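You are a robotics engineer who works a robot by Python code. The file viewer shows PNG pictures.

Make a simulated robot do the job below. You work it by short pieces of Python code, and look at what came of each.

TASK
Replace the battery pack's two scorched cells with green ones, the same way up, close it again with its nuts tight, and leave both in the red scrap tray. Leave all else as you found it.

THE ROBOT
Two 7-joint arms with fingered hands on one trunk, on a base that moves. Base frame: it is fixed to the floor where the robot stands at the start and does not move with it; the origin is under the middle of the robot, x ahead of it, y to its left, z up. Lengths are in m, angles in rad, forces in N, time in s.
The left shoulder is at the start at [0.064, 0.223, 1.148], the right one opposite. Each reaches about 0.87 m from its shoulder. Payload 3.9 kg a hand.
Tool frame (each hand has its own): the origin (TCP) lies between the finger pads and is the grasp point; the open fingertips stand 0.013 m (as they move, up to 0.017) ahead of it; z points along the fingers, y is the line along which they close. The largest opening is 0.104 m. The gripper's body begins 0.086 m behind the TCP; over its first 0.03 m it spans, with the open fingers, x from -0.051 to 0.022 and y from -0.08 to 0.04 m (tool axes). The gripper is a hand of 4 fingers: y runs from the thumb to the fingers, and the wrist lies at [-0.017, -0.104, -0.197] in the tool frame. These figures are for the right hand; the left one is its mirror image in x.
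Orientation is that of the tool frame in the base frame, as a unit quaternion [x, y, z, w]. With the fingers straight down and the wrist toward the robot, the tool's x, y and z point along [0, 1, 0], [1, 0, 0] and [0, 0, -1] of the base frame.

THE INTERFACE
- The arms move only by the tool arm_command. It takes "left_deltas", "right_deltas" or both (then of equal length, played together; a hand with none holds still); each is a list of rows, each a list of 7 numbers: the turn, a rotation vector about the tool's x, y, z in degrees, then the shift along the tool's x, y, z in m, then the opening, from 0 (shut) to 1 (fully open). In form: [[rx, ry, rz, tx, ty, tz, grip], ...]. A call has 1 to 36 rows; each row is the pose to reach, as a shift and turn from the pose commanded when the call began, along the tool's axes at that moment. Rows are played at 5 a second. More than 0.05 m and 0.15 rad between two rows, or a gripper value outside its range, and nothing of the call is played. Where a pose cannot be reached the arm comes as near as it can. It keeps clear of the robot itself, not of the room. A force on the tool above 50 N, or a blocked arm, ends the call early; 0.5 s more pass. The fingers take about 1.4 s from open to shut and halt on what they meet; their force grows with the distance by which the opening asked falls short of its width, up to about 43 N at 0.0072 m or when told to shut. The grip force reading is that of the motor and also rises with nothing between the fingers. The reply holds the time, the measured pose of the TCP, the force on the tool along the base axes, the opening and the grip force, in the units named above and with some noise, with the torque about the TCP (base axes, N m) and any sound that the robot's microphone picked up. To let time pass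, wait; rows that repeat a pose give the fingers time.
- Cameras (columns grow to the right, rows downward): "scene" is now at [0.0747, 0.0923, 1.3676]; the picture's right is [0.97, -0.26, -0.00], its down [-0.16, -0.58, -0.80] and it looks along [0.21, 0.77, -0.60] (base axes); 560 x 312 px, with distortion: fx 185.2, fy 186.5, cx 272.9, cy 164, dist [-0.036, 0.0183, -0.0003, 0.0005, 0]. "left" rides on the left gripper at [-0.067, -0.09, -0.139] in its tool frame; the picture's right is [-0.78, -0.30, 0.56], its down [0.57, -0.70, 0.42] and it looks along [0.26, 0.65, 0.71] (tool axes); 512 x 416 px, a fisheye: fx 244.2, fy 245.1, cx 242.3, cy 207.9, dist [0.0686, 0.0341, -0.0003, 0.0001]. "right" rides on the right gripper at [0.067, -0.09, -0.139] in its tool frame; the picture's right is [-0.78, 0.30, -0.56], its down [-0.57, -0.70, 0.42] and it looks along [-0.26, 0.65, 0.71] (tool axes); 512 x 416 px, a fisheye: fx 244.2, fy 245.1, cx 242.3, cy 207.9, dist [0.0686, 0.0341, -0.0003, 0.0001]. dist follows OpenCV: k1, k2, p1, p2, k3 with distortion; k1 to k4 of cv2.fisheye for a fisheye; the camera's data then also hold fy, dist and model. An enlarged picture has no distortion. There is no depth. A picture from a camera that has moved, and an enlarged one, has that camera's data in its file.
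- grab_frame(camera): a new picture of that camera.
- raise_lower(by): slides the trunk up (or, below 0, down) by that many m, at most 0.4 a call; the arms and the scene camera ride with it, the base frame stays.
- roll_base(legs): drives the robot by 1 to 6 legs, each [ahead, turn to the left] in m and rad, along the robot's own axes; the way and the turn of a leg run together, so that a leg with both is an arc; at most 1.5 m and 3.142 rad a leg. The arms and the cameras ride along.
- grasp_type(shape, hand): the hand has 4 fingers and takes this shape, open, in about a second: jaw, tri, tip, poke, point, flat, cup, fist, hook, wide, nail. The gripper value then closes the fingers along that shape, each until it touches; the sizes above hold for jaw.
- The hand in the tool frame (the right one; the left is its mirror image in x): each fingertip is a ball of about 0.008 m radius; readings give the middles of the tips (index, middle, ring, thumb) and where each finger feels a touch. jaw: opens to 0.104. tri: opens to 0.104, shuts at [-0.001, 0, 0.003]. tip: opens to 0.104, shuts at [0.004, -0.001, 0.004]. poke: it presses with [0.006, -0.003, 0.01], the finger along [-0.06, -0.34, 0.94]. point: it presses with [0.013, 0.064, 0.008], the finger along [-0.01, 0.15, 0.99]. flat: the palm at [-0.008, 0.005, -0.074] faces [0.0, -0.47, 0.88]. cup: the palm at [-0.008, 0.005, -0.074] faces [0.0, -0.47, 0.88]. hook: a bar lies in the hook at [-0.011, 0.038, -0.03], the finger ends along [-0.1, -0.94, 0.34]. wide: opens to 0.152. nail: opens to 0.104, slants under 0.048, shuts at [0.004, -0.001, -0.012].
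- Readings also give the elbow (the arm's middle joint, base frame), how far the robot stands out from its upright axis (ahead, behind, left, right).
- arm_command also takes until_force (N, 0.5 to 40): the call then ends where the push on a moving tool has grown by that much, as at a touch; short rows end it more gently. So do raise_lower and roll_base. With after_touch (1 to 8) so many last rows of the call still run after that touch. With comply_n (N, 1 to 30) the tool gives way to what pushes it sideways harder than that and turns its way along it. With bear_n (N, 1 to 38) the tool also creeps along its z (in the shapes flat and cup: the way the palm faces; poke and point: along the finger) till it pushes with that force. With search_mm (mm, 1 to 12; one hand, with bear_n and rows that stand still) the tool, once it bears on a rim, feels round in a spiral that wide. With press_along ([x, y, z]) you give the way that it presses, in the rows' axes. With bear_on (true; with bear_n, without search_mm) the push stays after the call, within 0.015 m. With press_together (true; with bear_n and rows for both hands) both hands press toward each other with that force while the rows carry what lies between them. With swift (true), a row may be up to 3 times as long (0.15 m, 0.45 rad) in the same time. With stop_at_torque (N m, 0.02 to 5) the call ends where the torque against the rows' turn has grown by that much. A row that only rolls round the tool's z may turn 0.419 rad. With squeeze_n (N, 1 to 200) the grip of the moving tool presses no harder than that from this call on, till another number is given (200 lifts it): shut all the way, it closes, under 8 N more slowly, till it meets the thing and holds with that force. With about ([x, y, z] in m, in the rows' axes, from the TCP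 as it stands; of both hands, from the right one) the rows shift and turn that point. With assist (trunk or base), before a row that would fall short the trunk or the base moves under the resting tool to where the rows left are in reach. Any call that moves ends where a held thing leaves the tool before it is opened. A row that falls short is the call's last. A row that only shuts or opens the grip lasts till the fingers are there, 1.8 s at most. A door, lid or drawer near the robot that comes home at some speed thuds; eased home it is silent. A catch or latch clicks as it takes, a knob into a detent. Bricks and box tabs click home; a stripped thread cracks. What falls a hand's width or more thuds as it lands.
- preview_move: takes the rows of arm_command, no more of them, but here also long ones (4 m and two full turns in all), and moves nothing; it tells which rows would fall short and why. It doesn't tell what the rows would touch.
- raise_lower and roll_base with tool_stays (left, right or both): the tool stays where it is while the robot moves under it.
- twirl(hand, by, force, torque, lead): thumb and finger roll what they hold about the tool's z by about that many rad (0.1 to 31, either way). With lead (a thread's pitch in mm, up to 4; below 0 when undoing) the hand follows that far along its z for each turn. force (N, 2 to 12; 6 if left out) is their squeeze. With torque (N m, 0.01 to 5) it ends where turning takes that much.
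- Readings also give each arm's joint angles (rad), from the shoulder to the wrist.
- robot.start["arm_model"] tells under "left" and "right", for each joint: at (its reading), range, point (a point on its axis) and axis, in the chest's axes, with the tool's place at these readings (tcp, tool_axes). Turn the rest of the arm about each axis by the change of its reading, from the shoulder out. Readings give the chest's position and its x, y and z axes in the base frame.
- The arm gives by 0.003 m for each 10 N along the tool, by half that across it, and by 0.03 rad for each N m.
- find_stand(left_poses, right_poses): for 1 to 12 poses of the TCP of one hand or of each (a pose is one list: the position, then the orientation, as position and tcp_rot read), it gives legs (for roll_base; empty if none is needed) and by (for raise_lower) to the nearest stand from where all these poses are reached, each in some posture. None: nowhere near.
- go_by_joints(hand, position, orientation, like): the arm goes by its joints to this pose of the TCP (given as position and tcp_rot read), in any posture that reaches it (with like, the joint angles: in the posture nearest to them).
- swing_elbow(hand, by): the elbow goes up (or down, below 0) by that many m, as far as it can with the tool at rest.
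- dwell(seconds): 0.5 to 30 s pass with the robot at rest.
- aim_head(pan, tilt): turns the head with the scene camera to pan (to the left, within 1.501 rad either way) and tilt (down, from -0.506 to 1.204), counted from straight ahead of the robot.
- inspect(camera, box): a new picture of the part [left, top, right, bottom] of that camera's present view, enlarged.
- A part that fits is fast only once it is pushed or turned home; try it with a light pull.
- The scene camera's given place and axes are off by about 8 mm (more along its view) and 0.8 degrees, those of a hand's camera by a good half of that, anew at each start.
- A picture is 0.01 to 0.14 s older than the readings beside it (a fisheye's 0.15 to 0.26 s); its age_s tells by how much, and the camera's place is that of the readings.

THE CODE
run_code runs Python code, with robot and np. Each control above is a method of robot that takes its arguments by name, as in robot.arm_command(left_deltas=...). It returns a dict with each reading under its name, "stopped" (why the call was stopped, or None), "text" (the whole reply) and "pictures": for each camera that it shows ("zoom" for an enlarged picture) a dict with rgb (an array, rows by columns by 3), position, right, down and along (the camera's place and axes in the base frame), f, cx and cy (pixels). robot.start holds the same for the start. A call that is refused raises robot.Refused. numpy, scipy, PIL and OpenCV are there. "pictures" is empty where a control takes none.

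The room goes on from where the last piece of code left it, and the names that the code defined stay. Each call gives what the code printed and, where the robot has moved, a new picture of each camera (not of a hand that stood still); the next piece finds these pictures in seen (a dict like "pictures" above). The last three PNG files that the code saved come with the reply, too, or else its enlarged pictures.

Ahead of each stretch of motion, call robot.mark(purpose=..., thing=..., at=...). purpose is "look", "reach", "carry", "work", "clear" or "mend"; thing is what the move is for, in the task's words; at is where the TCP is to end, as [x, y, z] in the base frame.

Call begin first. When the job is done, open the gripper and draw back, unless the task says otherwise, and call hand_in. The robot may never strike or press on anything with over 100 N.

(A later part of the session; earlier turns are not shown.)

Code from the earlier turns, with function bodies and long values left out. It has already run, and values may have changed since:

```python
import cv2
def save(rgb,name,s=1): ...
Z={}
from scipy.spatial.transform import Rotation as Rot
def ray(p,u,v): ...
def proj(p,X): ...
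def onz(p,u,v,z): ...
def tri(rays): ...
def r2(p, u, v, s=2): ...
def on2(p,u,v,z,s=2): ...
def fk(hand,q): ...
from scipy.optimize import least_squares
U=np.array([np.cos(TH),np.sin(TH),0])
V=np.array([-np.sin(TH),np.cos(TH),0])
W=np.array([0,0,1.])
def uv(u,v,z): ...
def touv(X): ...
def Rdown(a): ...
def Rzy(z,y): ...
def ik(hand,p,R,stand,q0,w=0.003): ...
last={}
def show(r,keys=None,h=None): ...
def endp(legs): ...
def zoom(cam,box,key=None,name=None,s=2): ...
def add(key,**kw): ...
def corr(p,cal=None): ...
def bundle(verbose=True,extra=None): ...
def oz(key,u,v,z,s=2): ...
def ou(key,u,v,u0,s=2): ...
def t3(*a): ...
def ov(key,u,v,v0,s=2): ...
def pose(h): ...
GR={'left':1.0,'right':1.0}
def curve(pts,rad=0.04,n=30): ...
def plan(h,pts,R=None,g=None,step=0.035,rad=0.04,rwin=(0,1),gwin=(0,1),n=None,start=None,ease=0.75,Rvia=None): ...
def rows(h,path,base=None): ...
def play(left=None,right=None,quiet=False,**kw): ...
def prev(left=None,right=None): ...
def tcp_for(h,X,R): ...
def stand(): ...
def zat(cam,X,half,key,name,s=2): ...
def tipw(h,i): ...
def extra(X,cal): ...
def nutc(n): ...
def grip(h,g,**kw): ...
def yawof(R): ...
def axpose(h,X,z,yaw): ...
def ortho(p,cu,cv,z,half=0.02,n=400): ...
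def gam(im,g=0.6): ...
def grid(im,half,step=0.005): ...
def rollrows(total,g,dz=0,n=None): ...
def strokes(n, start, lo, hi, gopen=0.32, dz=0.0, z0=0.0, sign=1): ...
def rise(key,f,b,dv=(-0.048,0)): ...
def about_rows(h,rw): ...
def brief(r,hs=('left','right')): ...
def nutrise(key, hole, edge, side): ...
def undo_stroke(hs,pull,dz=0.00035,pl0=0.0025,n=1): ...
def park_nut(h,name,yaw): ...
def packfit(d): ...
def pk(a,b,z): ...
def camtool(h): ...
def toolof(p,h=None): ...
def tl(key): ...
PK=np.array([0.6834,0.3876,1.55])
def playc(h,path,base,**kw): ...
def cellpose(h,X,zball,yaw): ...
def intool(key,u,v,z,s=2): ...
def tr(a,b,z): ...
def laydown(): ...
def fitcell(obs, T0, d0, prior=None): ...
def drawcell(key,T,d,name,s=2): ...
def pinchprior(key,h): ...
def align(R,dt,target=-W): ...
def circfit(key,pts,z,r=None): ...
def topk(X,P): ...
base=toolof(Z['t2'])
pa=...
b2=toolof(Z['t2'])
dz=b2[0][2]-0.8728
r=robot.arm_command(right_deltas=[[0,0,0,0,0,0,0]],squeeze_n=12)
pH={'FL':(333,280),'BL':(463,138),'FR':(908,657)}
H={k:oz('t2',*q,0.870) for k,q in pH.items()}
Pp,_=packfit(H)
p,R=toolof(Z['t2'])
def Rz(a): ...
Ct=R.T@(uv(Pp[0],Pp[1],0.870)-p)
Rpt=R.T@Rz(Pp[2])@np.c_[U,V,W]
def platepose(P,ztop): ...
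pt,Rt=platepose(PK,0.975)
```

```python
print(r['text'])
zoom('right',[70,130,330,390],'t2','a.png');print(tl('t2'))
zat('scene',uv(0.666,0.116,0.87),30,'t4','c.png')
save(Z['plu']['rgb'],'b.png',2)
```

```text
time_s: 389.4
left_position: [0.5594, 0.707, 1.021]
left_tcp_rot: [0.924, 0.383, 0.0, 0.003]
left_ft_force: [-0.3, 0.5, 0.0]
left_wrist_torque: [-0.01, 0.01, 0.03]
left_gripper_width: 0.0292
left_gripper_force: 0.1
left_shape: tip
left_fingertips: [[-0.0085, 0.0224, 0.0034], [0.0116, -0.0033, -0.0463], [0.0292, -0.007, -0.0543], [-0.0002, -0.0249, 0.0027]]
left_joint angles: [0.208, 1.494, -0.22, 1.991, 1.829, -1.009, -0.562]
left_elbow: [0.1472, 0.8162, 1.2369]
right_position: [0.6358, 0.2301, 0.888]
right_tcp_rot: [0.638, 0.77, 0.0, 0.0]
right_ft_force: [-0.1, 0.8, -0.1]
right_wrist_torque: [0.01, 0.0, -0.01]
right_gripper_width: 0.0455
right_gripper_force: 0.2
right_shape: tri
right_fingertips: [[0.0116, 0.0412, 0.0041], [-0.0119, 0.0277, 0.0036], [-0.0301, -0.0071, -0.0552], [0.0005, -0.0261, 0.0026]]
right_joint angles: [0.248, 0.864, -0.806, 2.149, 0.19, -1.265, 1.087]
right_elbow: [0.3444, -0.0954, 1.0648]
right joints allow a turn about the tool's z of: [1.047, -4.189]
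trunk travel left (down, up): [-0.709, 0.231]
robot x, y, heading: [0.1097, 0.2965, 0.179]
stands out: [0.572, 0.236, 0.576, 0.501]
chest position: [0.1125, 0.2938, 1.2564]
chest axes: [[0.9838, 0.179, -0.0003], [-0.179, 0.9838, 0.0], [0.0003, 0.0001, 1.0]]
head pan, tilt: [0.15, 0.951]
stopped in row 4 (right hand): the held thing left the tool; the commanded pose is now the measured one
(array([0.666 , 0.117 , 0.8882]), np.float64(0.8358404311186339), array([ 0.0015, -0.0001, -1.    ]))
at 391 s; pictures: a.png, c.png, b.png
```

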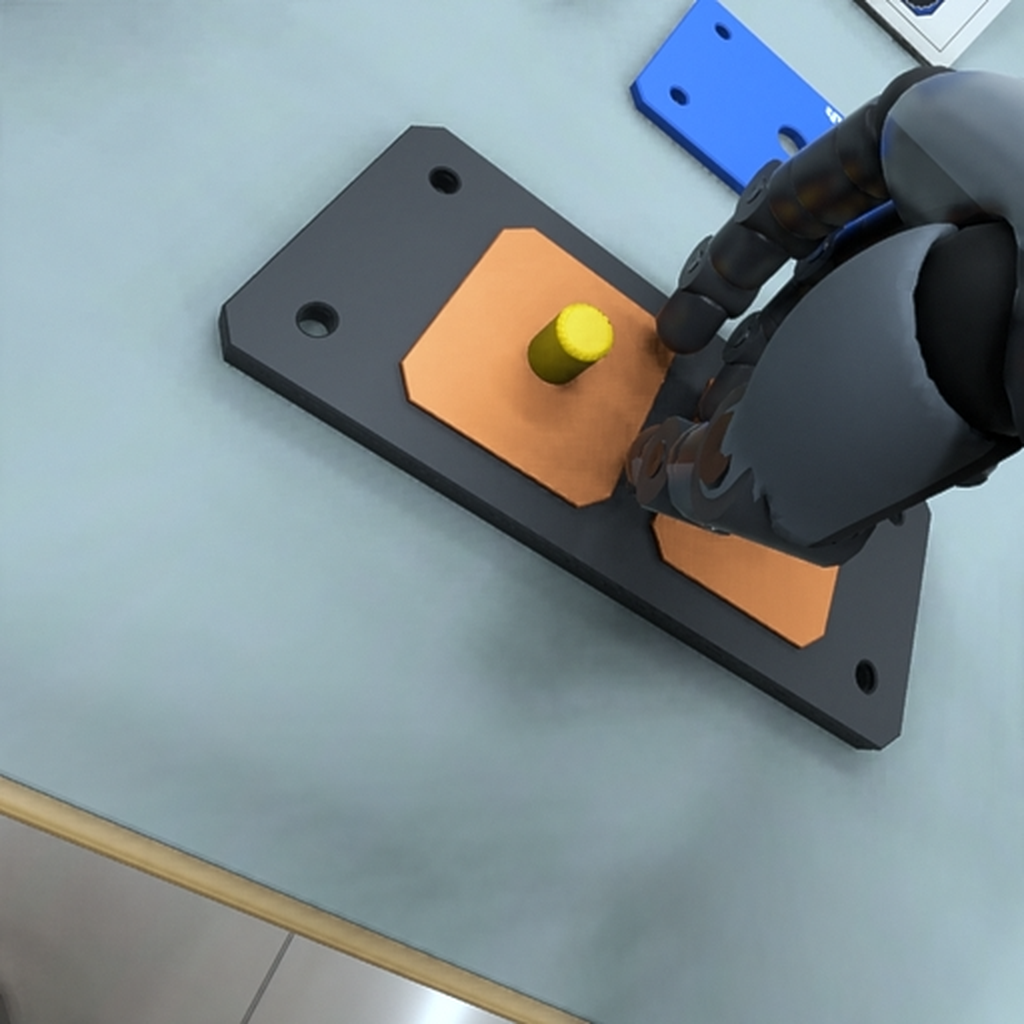

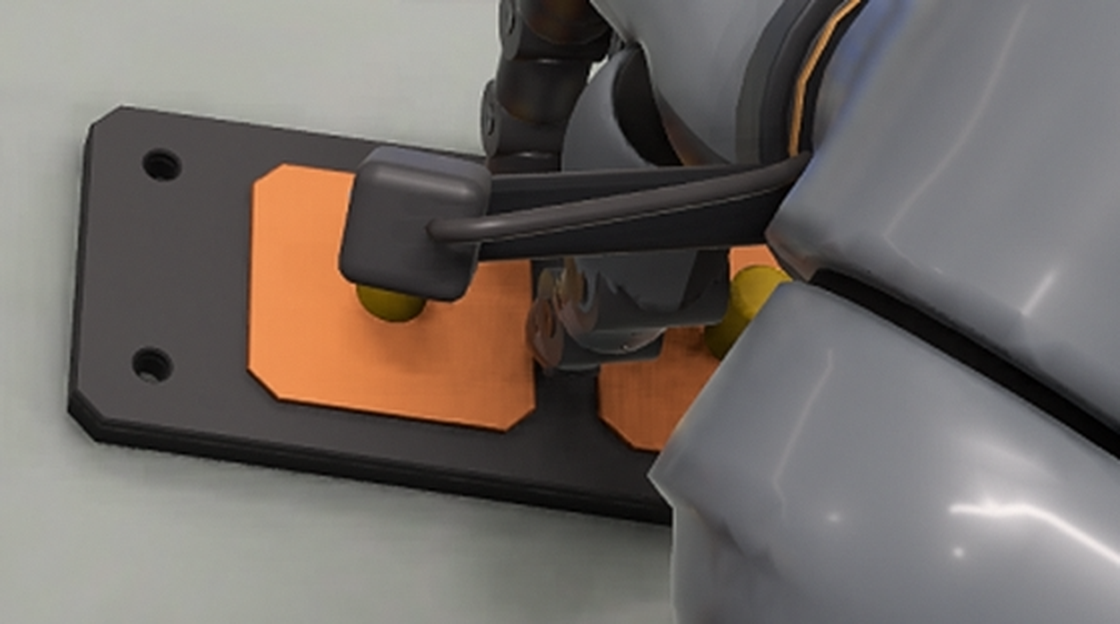

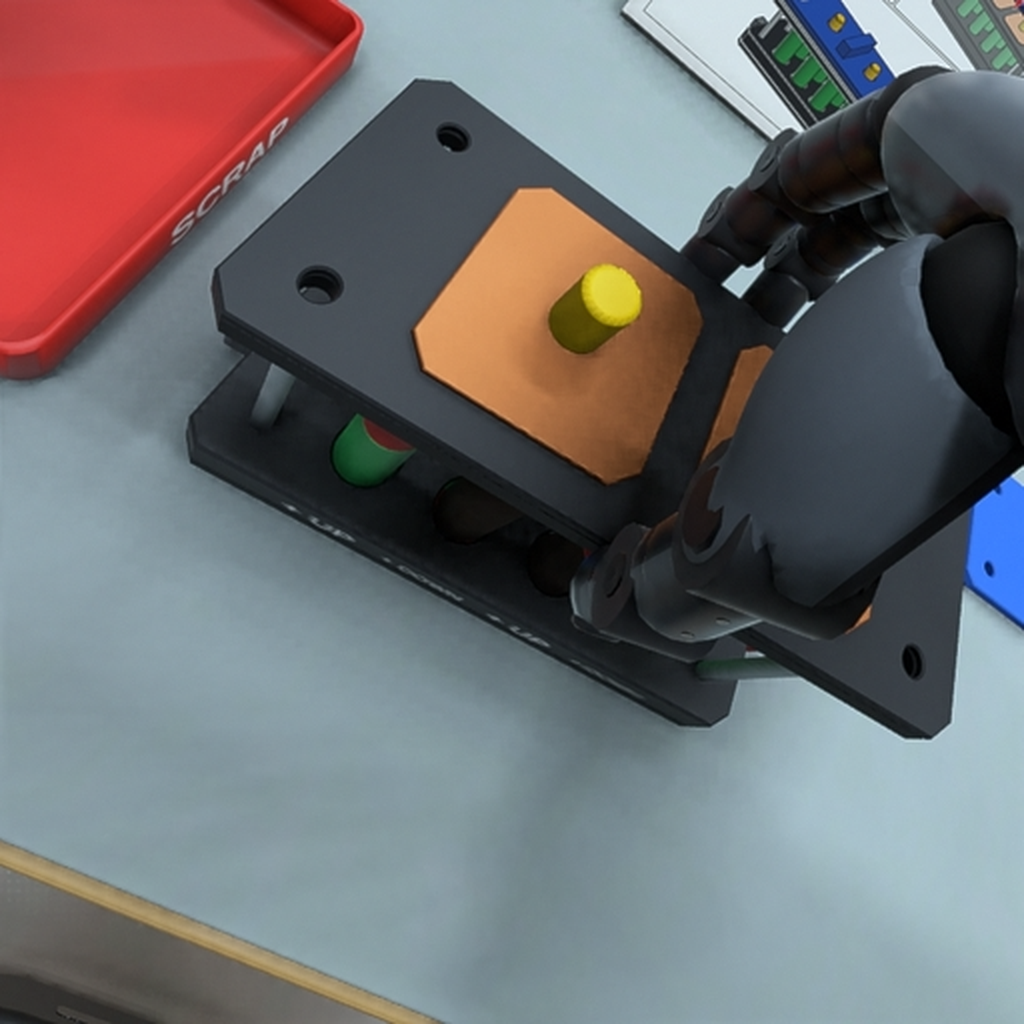

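```python
pH={'FL':(317,319),'BL':(445,179),'FR':(866,676)}
H={k:oz('t2',*q,0.870) for k,q in pH.items()};Pp,e=packfit(H);print(Pp,e)
base=toolof(Z['t2'])
Rt=Rdown(Pp[2])@Rot.from_rotvec([np.radians(-1.0),0,0]).as_matrix()
pt=uv(Pp[0]-0.0005,Pp[1],0.876)
robot.mark(purpose='mend',thing='top plate',at=list(pt-W*0.005))
GR['right']=0.85
r=robot.arm_command(right_deltas=[[0,0,0,0,0,0,0.85]]);brief(r,['right'])
path=[(np.r_[pt[:2],z],Rt,0.85) for z in(0.884,0.880,0.877,0.8745,0.8725,0.871,0.8695,0.868)]
r=playc('right',path,base,until_force=4);print(r.get('right_touch'),r['right_fingertips'])
zoom('right',[70,130,330,390],'t2','a.png');print(tl('t2'))
```

```text
[ 0.6651  0.1154 -0.4756] 0.1491940798413749
392.3 right axis [0.6656 0.1215 0.8882] yaw 0.9 F [-0.8, -0.1, -0.3] [-0.02, 0.09, 0.19] T [-0.01, 0.0, 0.02] w 0.0871 gf 0.1 tips [0.0122, 0.0519, 0.0042] [0.0002, -0.0528, 0.0031]
394.7 right axis [0.6639 0.1196 0.8716] yaw -0.2 F [0.9, -0.4, 2.6]  T [0.01, -0.01, -0.02] w 0.0903 gf 0.0 tips [0.0122, 0.0519, 0.0042] [0.0002, -0.0528, 0.0031]
STOPPED stopped in row 8 (right hand): the force on the tool changed by as much as was asked; the commanded pose now lies on the row's line, as far along as the tool got
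[None, [-0.0114, 0.0543, 0.0127], None, [-0.0002, -0.0537, 0.0113]] [[0.0122, 0.0519, 0.0042], [-0.0114, 0.0519, 0.0045], [-0.0305, -0.0069, -0.0532], [0.0002, -0.0528, 0.0031]]
(array([0.6642, 0.1158, 0.8727]), np.float64(-0.27739922295690433), array([ 0.0184,  0.0008, -0.9998]))
at 395 s; pictures: scene, right, a.png
```

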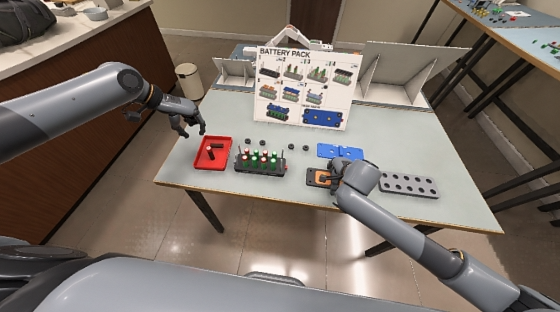

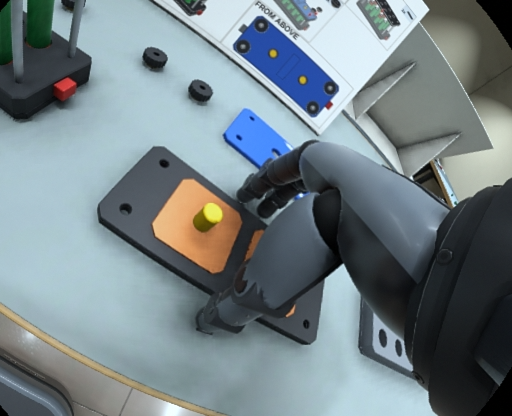

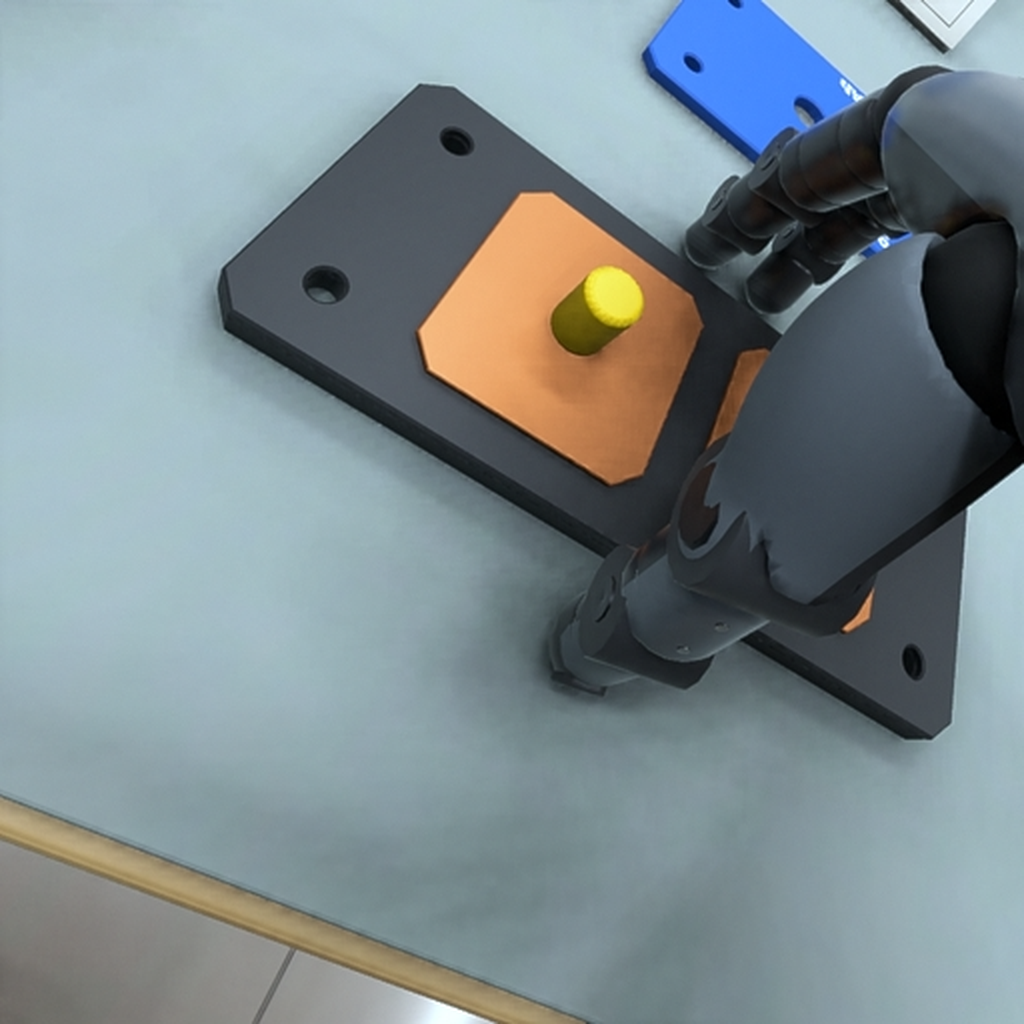

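```python
GR['right']=0
r=robot.arm_command(right_deltas=[[0,0,0,0,0,0,0]],squeeze_n=9,bear_n=3);brief(r,['right']);print(r.get('right_touch'),r['right_fingertips'])
zoom('right',[70,130,330,390],'t2','a.png');print(tl('t2'))
```

```text
395.4 right axis [0.6639 0.1199 0.8717] yaw -0.0 F [-0.1, -0.1, 3.4]  T [-0.02, 0.07, 0.02] w 0.079 gf 0.0 tips [0.0114, 0.0453, 0.0035] [0.0, -0.0499, 0.003]
[[0.0111, 0.0376, 0.0033], [-0.0123, 0.0469, 0.0132], None, [0.0039, -0.0554, 0.0111]] [[0.0114, 0.0453, 0.0035], [-0.0107, 0.0475, 0.0042], [-0.0305, -0.0069, -0.0532], [0.0, -0.0499, 0.003]]
(array([0.6651, 0.1164, 0.8722]), np.float64(-0.1317594784269195), array([ 0.0177,  0.0025, -0.9998]))
at 395 s; pictures: scene, right, a.png
```

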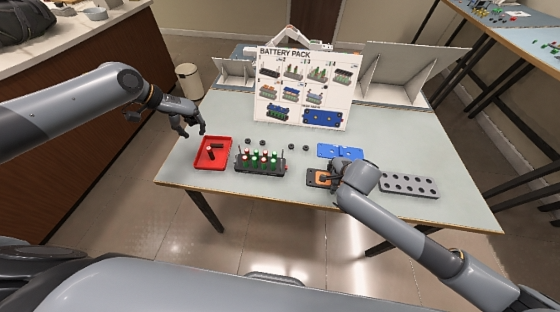

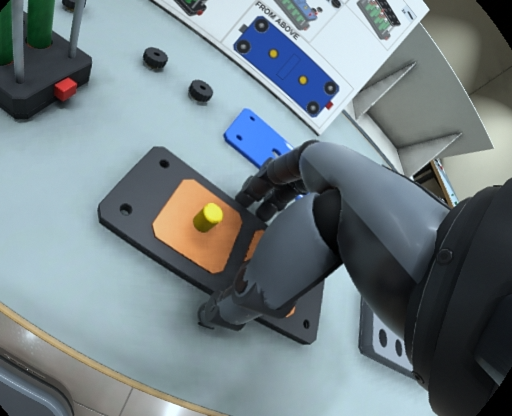

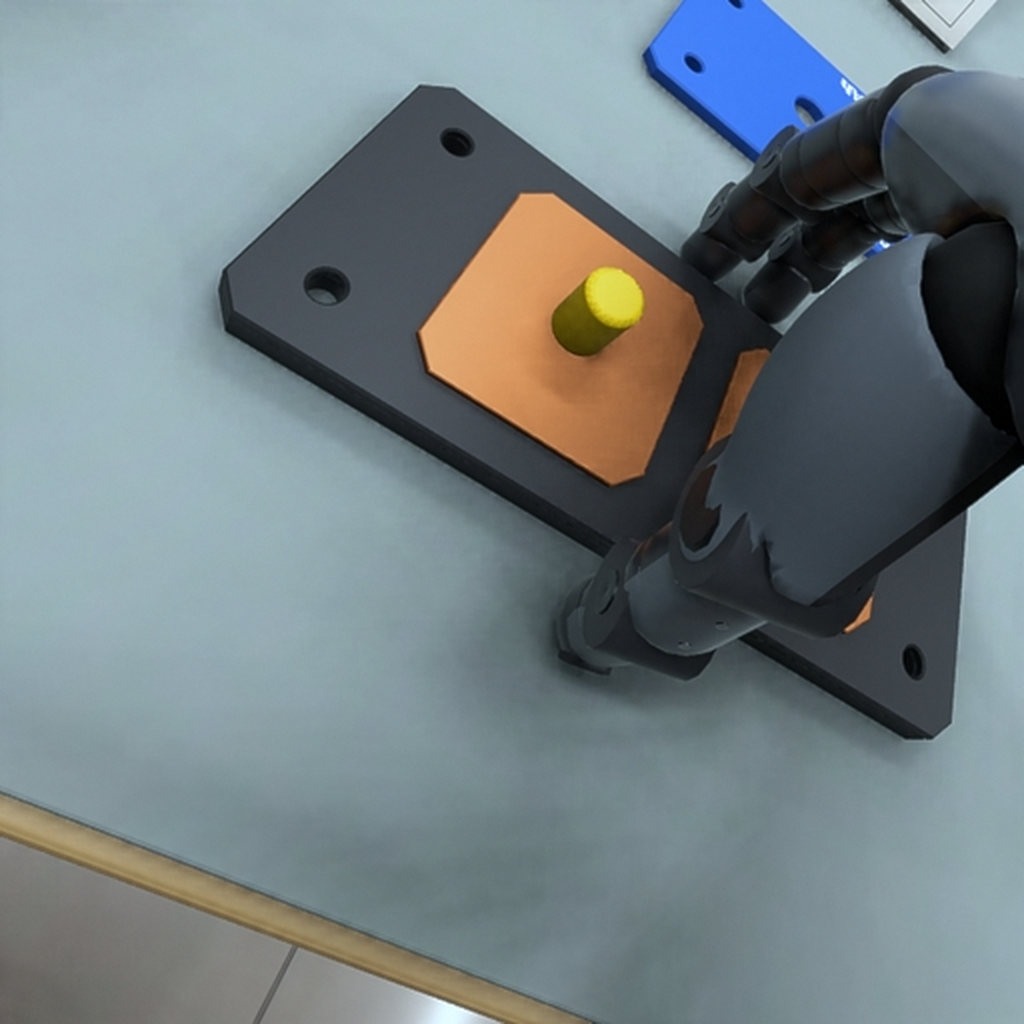

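```python
r=robot.arm_command(right_deltas=[[0,0,0,0,0,0,0]]*4,squeeze_n=9,bear_n=3);brief(r,['right']);print(r.get('right_touch'),r['right_fingertips'])
zoom('right',[70,130,330,390],'t2','a.png');print(tl('t2'))
```

```text
396.8 right axis [0.6634 0.12   0.8721] yaw -0.0 F [-0.9, 0.3, 3.6] [-0.74, -0.37, 3.75] T [-0.02, 0.18, 0.04] w 0.0746 gf 9.1 tips [0.0105, 0.0434, 0.0051] [-0.0003, -0.045, 0.0027]
[[0.011, 0.0379, 0.005], [-0.0107, 0.0383, 0.005], None, [0.0008, -0.0434, 0.0061]] [[0.0105, 0.0434, 0.0051], [-0.011, 0.0428, 0.0037], [-0.0304, -0.007, -0.0614], [-0.0003, -0.045, 0.0027]]
(array([0.6636, 0.1162, 0.8718]), np.float64(-0.14478672808656887), array([ 0.013 ,  0.0026, -0.9999]))
at 397 s; pictures: scene, a.png
```

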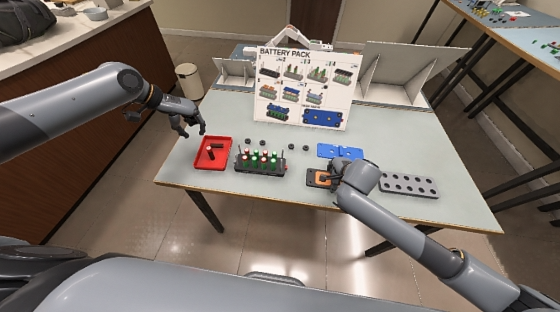

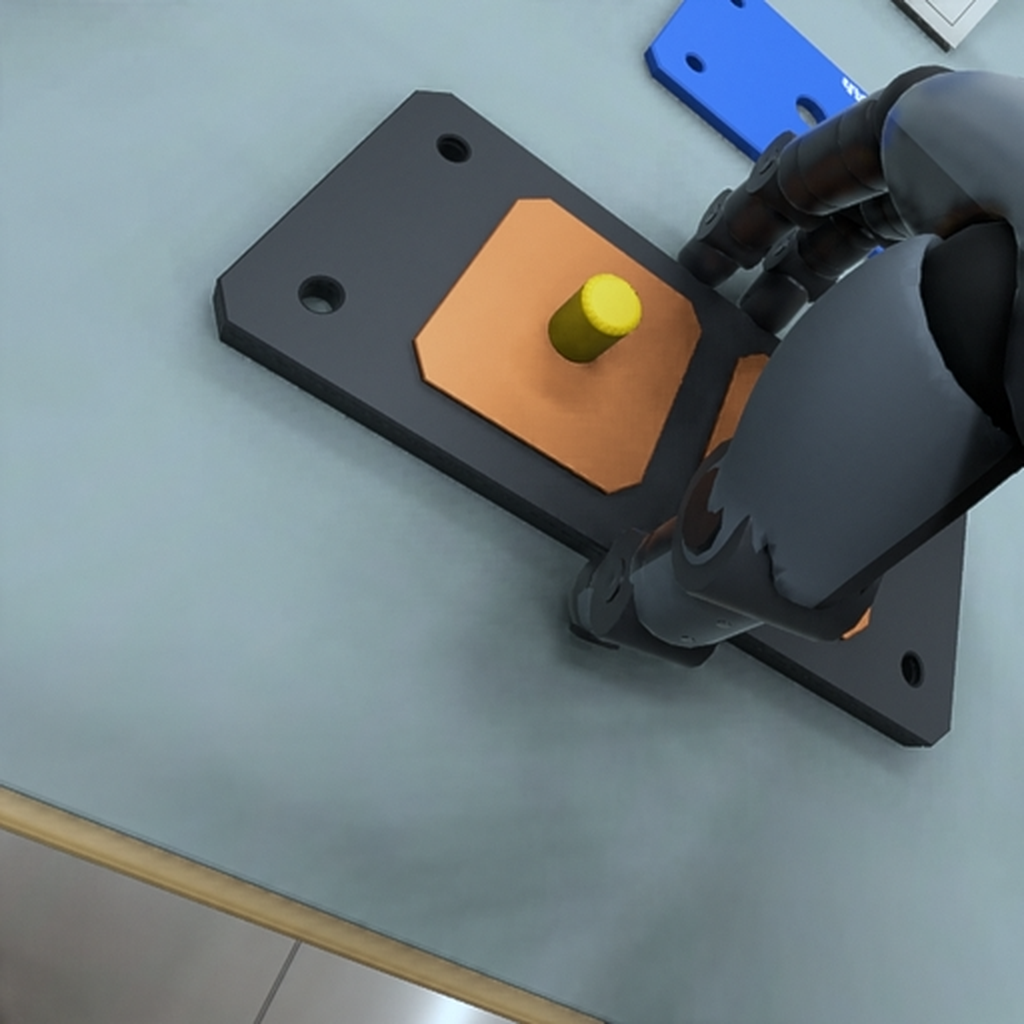

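```python
pH={'FL':(322,294),'BL':(453,148),'FR':(912,669)}
H={k:oz('t2',*q,0.870) for k,q in pH.items()};Pp,e=packfit(H);print(Pp,e);Z['pl0']=Z['t2']
p,R=toolof(Z['t2'])
Ct=R.T@(uv(Pp[0],Pp[1],0.870)-p);Rpt=R.T@Rz(Pp[2])@np.c_[U,V,W];print(Ct)
robot.mark(purpose='carry',thing='top plate',at=list(platepose(PK,0.9357)[0]))
up=R.T@W
r=robot.arm_command(right_deltas=[[0,0,0]+list(up*z)+[0] for z in(0.002,0.005,0.008,0.010)]);brief(r,['right']);print(r.get('right_touch'),r['right_fingertips'])
zoom('right',[70,130,330,390],'t2','a.png');print(tl('t2'))
```

```text
[ 0.6614  0.1159 -0.2717] 0.723138852242719
[-0.0003 -0.0022  0.0018]
398.2 right axis [0.6633 0.1201 0.8817] yaw -0.2 F [-0.4, 0.2, -3.3]  T [0.0, -0.02, 0.04] w 0.0751 gf 9.2 tips [0.0105, 0.0434, 0.0051] [-0.0001, -0.0441, 0.0028]
[[0.0103, 0.0376, 0.0052], [-0.0111, 0.0382, 0.0041], None, [0.0003, -0.0383, 0.0039]] [[0.0105, 0.0434, 0.0051], [-0.0113, 0.0442, 0.0044], [-0.0303, -0.0056, -0.0636], [-0.0001, -0.0441, 0.0028]]
(array([0.6636, 0.1156, 0.8807]), np.float64(-0.1864126886398752), array([ 0.017 ,  0.0029, -0.9999]))
at 398 s; pictures: scene, right, a.png
```

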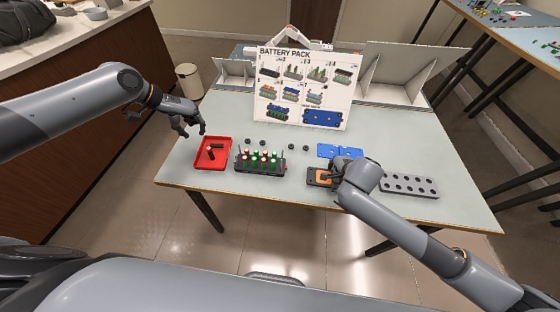

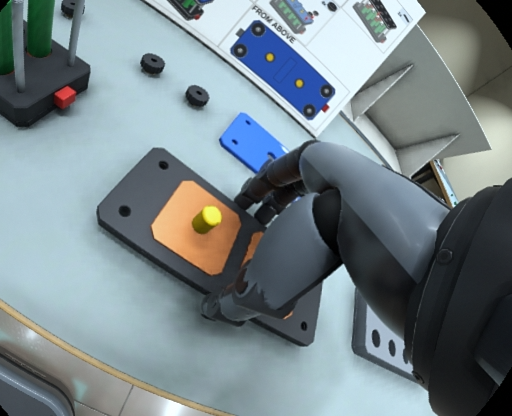

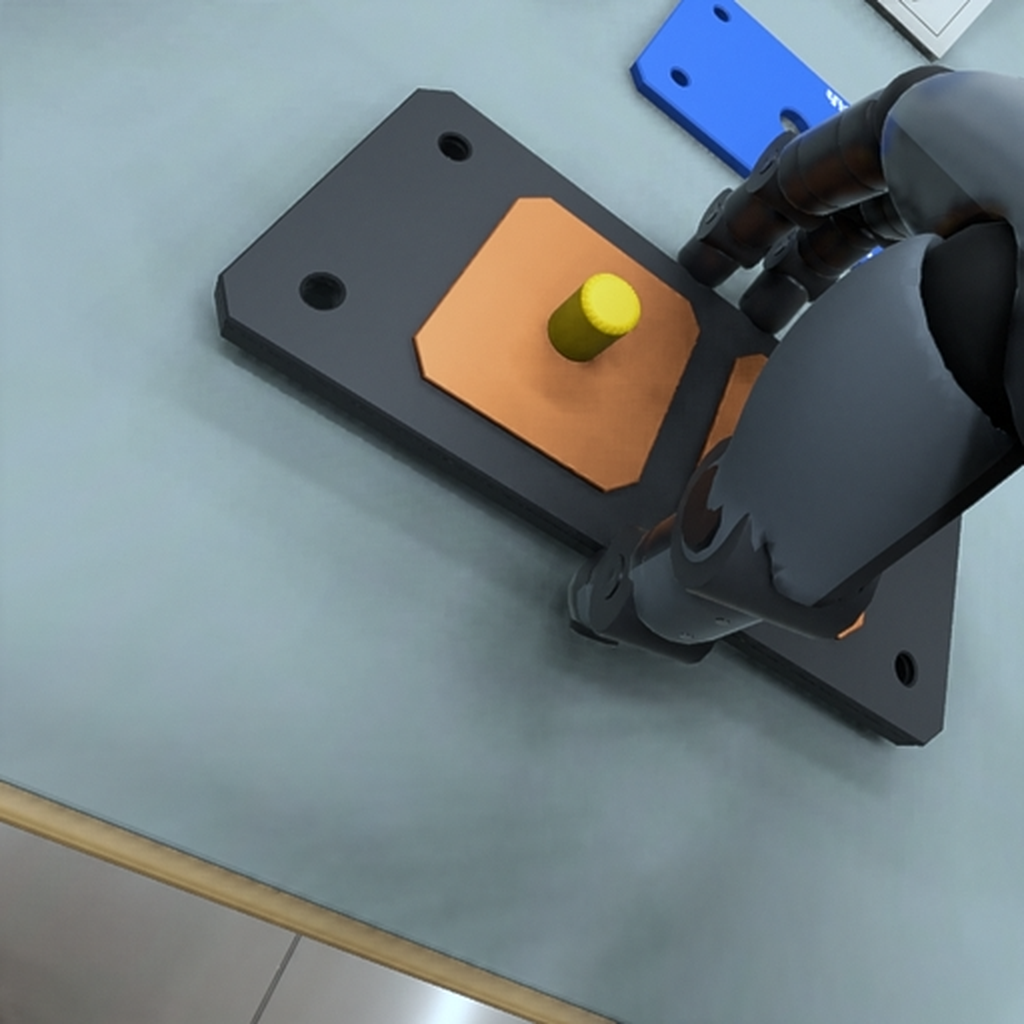

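```python
A=np.asarray(Z['t2']['rgb']).copy()
r=robot.dwell(seconds=1.5);brief(r,['right']);print(r.get('right_touch'),r['right_fingertips'])
zoom('right',[70,130,330,390],'t3','a.png')
B=np.asarray(Z['t3']['rgb'])
def shift(A,B,u,v,h=30):
    a=cv2.cvtColor(A.astype(np.uint8),cv2.COLOR_RGB2GRAY).astype(np.float32);b=cv2.cvtColor(B.astype(np.uint8),cv2.COLOR_RGB2GRAY).astype(np.float32)
    u//=2;v//=2
    t=a[v-h//2:v+h//2,u-h//2:u+h//2];s=b[v-h:v+h,u-h:u+h]
    t=cv2.resize(t,None,fx=4,fy=4,interpolation=cv2.INTER_CUBIC);s=cv2.resize(s,None,fx=4,fy=4,interpolation=cv2.INTER_CUBIC)
    m=cv2.matchTemplate(s,t,cv2.TM_CCOEFF_NORMED);_,mx,_,l=cv2.minMaxLoc(m)
    return (np.array(l)/4-(h-h//2))*2,round(mx,2)
for q in[(323,290),(455,146),(905,668),(610,303),(606,480)]: print(q,shift(A,B,*q))
```

```text
399.7 right axis [0.6632 0.12   0.8816] yaw -0.2 F [0.2, -0.1, -3.0] [-0.12, 0.03, -2.79] T [-0.02, 0.03, 0.0] w 0.0751 gf 9.0 tips [0.0105, 0.0434, 0.0051] [-0.0001, -0.0441, 0.0028]
[[0.0109, 0.0382, 0.0047], [-0.0107, 0.038, 0.0054], None, [0.0001, -0.0375, 0.0036]] [[0.0105, 0.0434, 0.0051], [-0.0113, 0.0442, 0.0044], [-0.0303, -0.0056, -0.0636], [-0.0001, -0.0441, 0.0028]]
(323, 290) (array([0., 0.]), 1.0)
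(455, 146) (array([0., 0.]), 1.0)
(905, 668) (array([-0.5,  0. ]), 1.0)
(610, 303) (array([0., 0.]), 1.0)
(606, 480) (array([0., 0.]), 1.0)
at 400 s; pictures: scene, a.png
```

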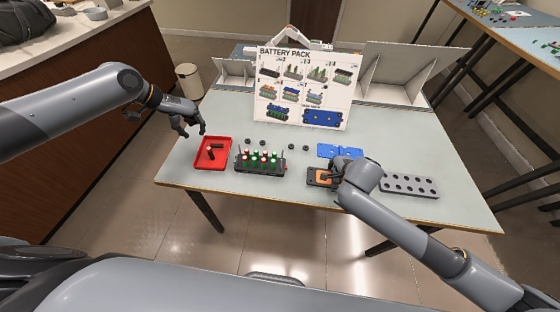

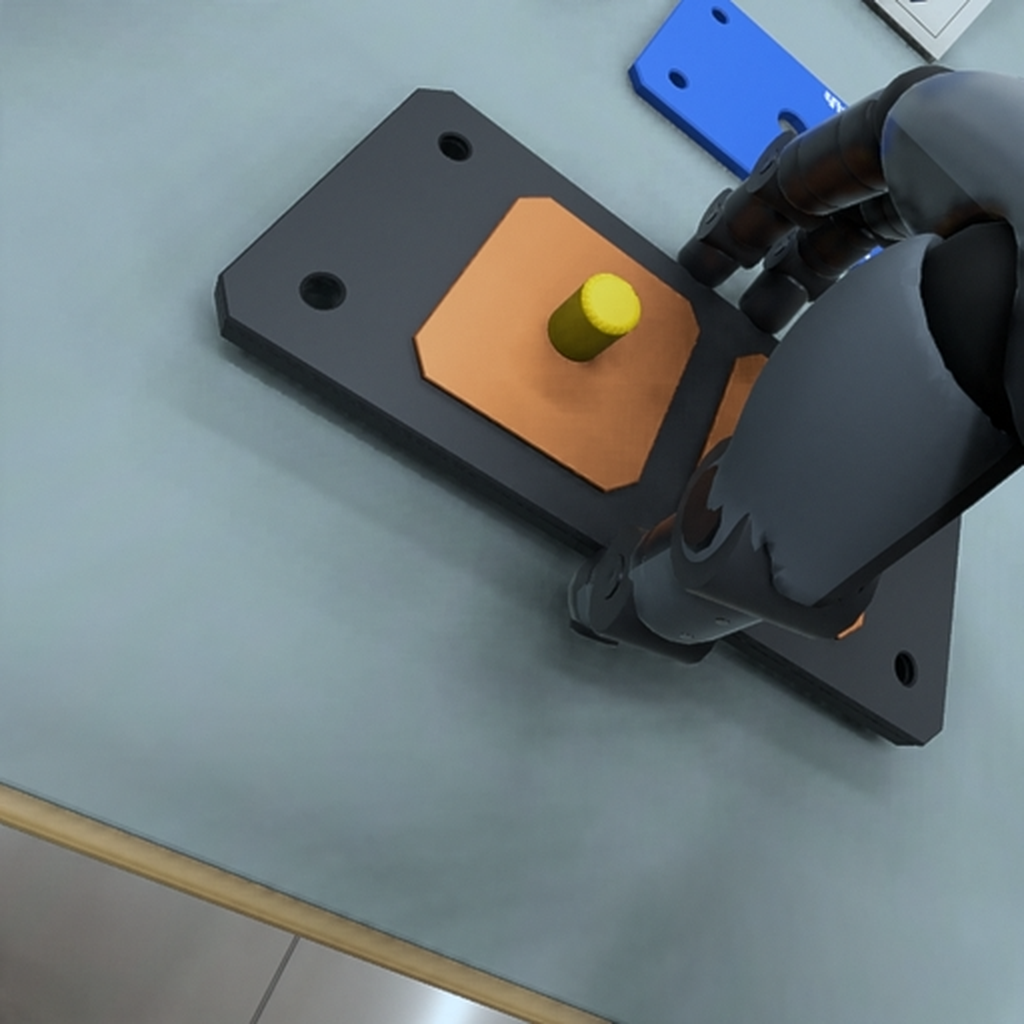

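```python
def feat(keyA,keyB,pts):
    A=np.asarray(Z[keyA]['rgb']);B=np.asarray(Z[keyB]['rgb'])
    return [np.array(q)//2*2*0+np.array(q)+shift(A,B,*q)[0] for q in pts]
P0=[(322,294),(453,148),(912,669),(610,303),(608,491),(414,343),(518,199),(416,93),(215,283)]
ZZ=[0,0,0,0.0178,0.002,0.002,0.002,0,0]
# refine the on-table height by scale
for zt in(0.869,0.870,0.871,0.872):
    print(zt,packfit({k:oz('pl0',*q,zt) for k,q in pH.items()}))
zt=0.871
Pp,_=packfit({k:oz('pl0',*q,zt) for k,q in pH.items()})
Rw=Rz(Pp[2])@np.c_[U,V,W];Cw=uv(Pp[0],Pp[1],zt)
MOD=np.array([Rw.T@(on2(corr(Z['pl0']),*q,zt+dz)-Cw) for q,dz in zip(P0,ZZ)]);print(MOD*1000)
def pnp(key,pix,C0,R0,M=None):
    M=MOD if M is None else M
    c=corr(Z[key])
    def f(x):
        R=Rot.from_rotvec(x[3:]).as_matrix()@R0
        return np.concatenate([(proj(c,C0+x[:3]+R@m)+.5)*2-.5-q for m,q in zip(M,pix)])
    s=least_squares(f,np.zeros(6),x_scale=[1e-3]*3+[1e-2]*3)
    print('pnp rms',np.sqrt(np.mean(s.fun**2)))
    return C0+s.x[:3],Rot.from_rotvec(s.x[3:]).as_matrix()@R0
P1=feat('pl0','t3',P0);print(np.array(P1)-P0)
C,Rq=pnp('t3',P1,Cw+W*0.01,Rw);print(touv(C),touv(Rq[:,2]),touv(Rq[:,0]))
p,R=toolof(Z['t3']);Ct=R.T@(C-p);Rpt=R.T@Rq;print(Ct)
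pt,Rt=platepose(PK,0.972);print(touv(pt),yawof(Rt),touv(Rt[:,2]))
```

```text
0.869 (array([ 0.662 ,  0.1156, -0.2717]), np.float64(0.09489770552506549))
0.87 (array([ 0.6614,  0.1159, -0.2717]), np.float64(0.723138852242719))
0.871 (array([ 0.6608,  0.1161, -0.2717]), np.float64(1.4781827157081122))
0.872 (array([ 0.6602,  0.1164, -0.2717]), np.float64(2.233230749831748))
[[-23.6797  79.2195   0.    ]
 [ 23.4701  79.3013   0.    ]
 [-23.7904 -78.5208   0.    ]
 [  0.0172  34.0813  17.8   ]
 [-27.5096  12.2659   2.    ]
 [-23.0264  60.626    2.    ]
 [ 20.9416  61.0965   2.    ]
 [ 30.196   93.2348   0.    ]
 [-32.5976  93.488    0.    ]]
[[ 1.  -3. ]
 [ 1.5 -2. ]
 [-6.5 -0.5]
 [-0.5 -0.5]
 [-1.5 -1.5]
 [ 0.  -2.5]
 [ 0.5 -1.5]
 [ 2.  -2. ]
 [ 1.5 -4. ]]
pnp rms 0.200372355197009
[0.6612 0.1156 0.8789] [-0.0063 -0.0109  0.9999] [ 0.9999 -0.0092  0.0062]
[ 0.0001 -0.0024  0.0017]
[0.6858 0.3876 0.9737] 1.8983650511830257 [ 0.0111 -0.0078 -0.9999]
at 400 s; pictures: none, as the robot has not moved
```

```python
zt=0.869
Pp,_=packfit({k:oz('pl0',*q,zt) for k,q in pH.items()})
Rw=Rz(Pp[2])@np.c_[U,V,W];Cw=uv(Pp[0],Pp[1],zt)
MOD=np.array([Rw.T@(on2(corr(Z['pl0']),*q,zt+dz)-Cw) for q,dz in zip(P0,ZZ)])
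C,Rq=pnp('t3',P1,Cw+W*0.01,Rw)
p,R=toolof(Z['t3']);Ct=R.T@(C-p);Rpt=R.T@Rq;print(Ct);Z['pl1']=Z['t3'];P1s=[tuple(int(round(x)) for x in q) for q in P1]
pt,Rt=platepose(PK,0.972)
robot.mark(purpose='carry',thing='top plate',at=list(platepose(PK,0.9357)[0]))
pa=plan('right',[p+W*0.045+V*0.01,np.r_[(p+V*0.07)[:2],0.985],np.r_[pt[:2],0.985],pt],Rt,0.0,rwin=(0.1,0.7),step=0.022,rad=0.025,start=(p,R,0.0))
print(len(pa))
r=playc('right',pa,(p,R));print(r.get('right_touch'))
zoom('right',[70,130,330,390],'t2','a.png');print(tl('t2'))
zat('left',pk(0,0.05,0.95),55,'t1','b.png')
zat('scene',pk(0,0.02,0.93),30,'t4','c.png');
```

```text
pnp rms 0.19985981476808418
[-0.0004 -0.0012  0.0037]
21
401.6 right axis [0.6643 0.1444 0.9457] yaw -0.0 F [-0.5, -0.2, -0.3]  T [-0.01, -0.02, -0.01] w 0.0445 gf 0.0 tips [0.0105, 0.033, 0.0036] [-0.0009, -0.0282, 0.0032]
STOPPED stopped in row 8 (right hand): the held thing left the tool; the commanded pose is now the measured one
None
(array([0.6642, 0.1433, 0.9454]), np.float64(-0.14196859882672197), array([ 0.0172,  0.0018, -0.9998]))
at 403 s; pictures: scene, right, a.png, b.png, c.png
```

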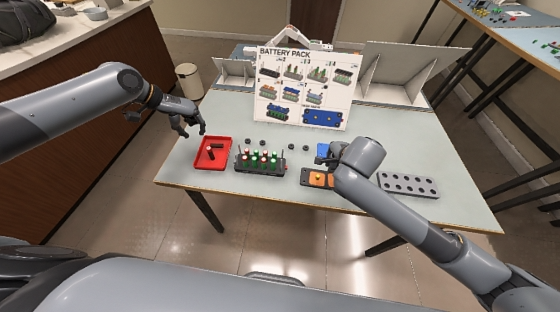

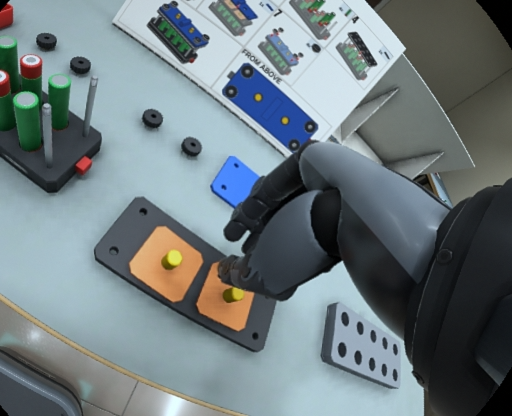

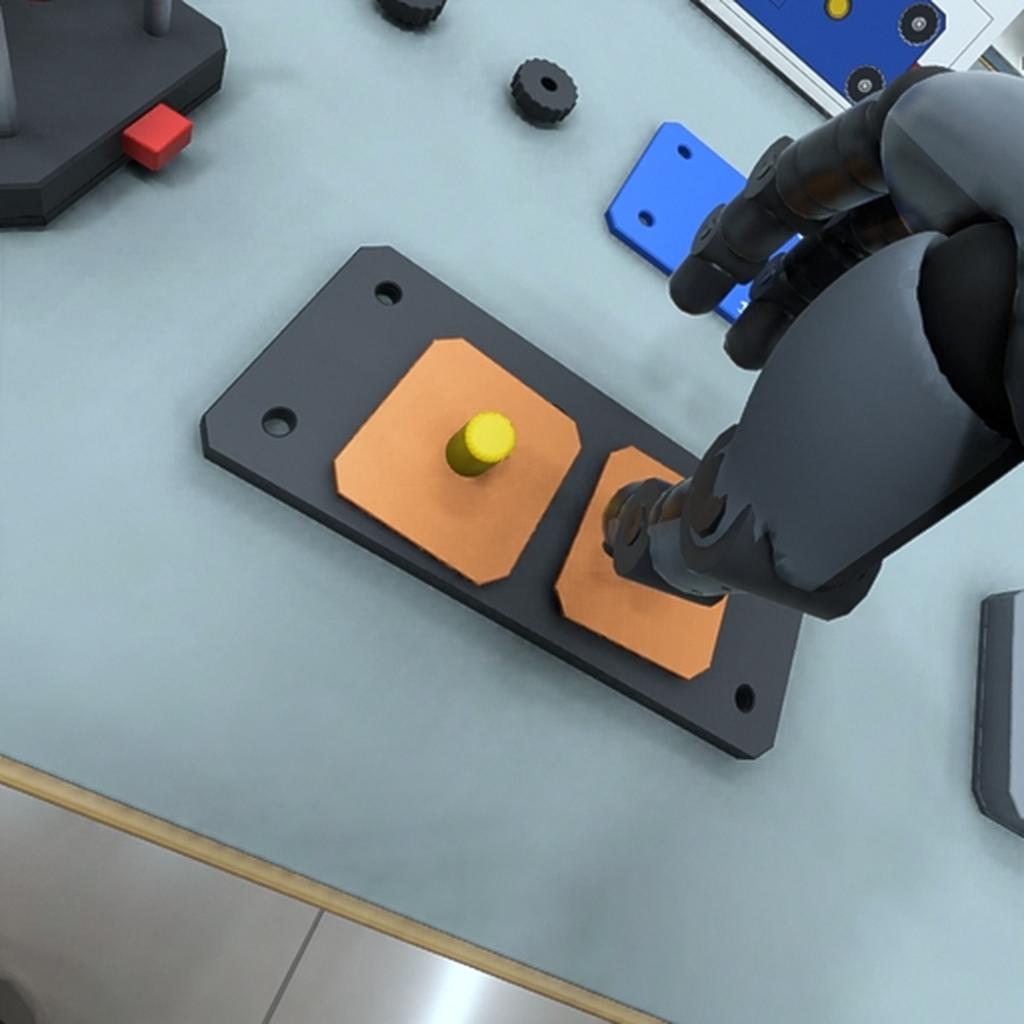

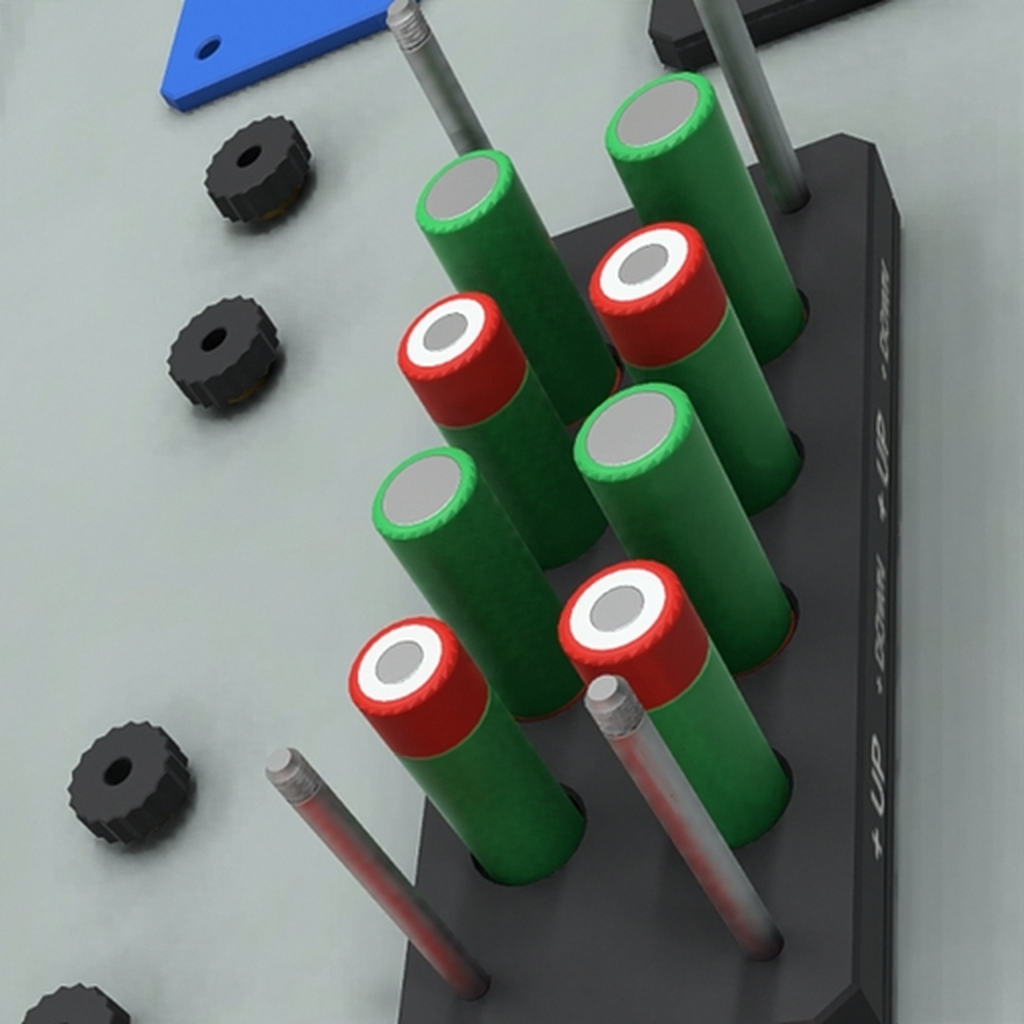

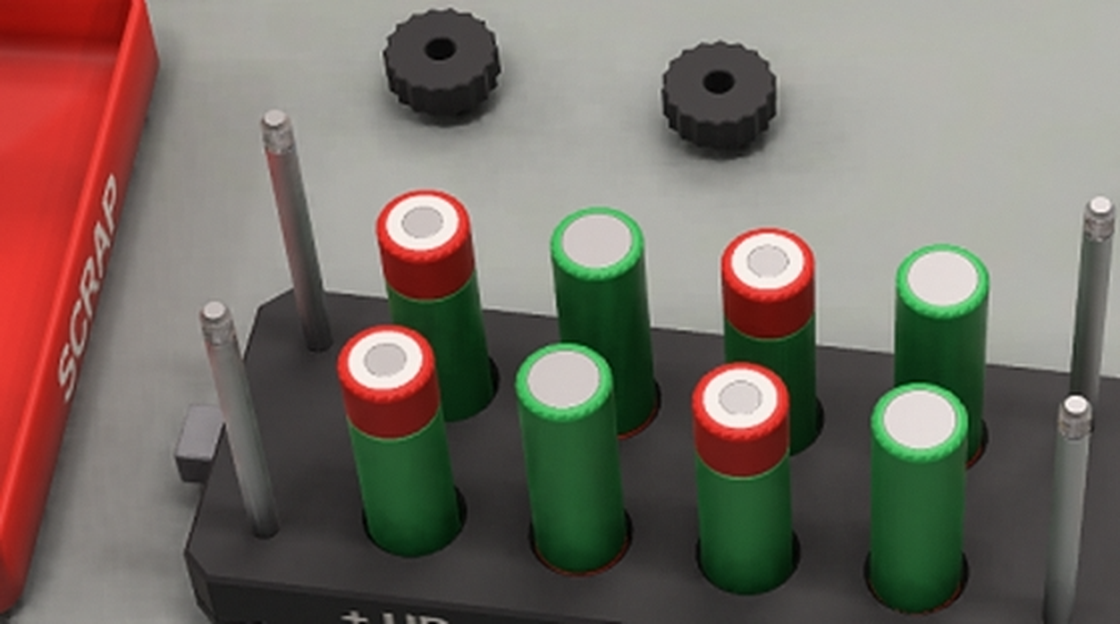

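```python
print([l for l in r['text'].split('\n') if not l.startswith(('left','right','chest','head','stands','trunk','robot'))])
zoom('right',[125,215,215,305],'t3','a.png')
zoom('right',[185,250,275,340],'t5','b.png')
zoom('scene',[250,42,366,132],'t4','c.png',s=3);
```

```text
['time_s: 401.6', 'stopped in row 8 (right hand): the held thing left the tool; the commanded pose is now the measured one']
at 403 s; pictures: a.png, b.png, c.png
```

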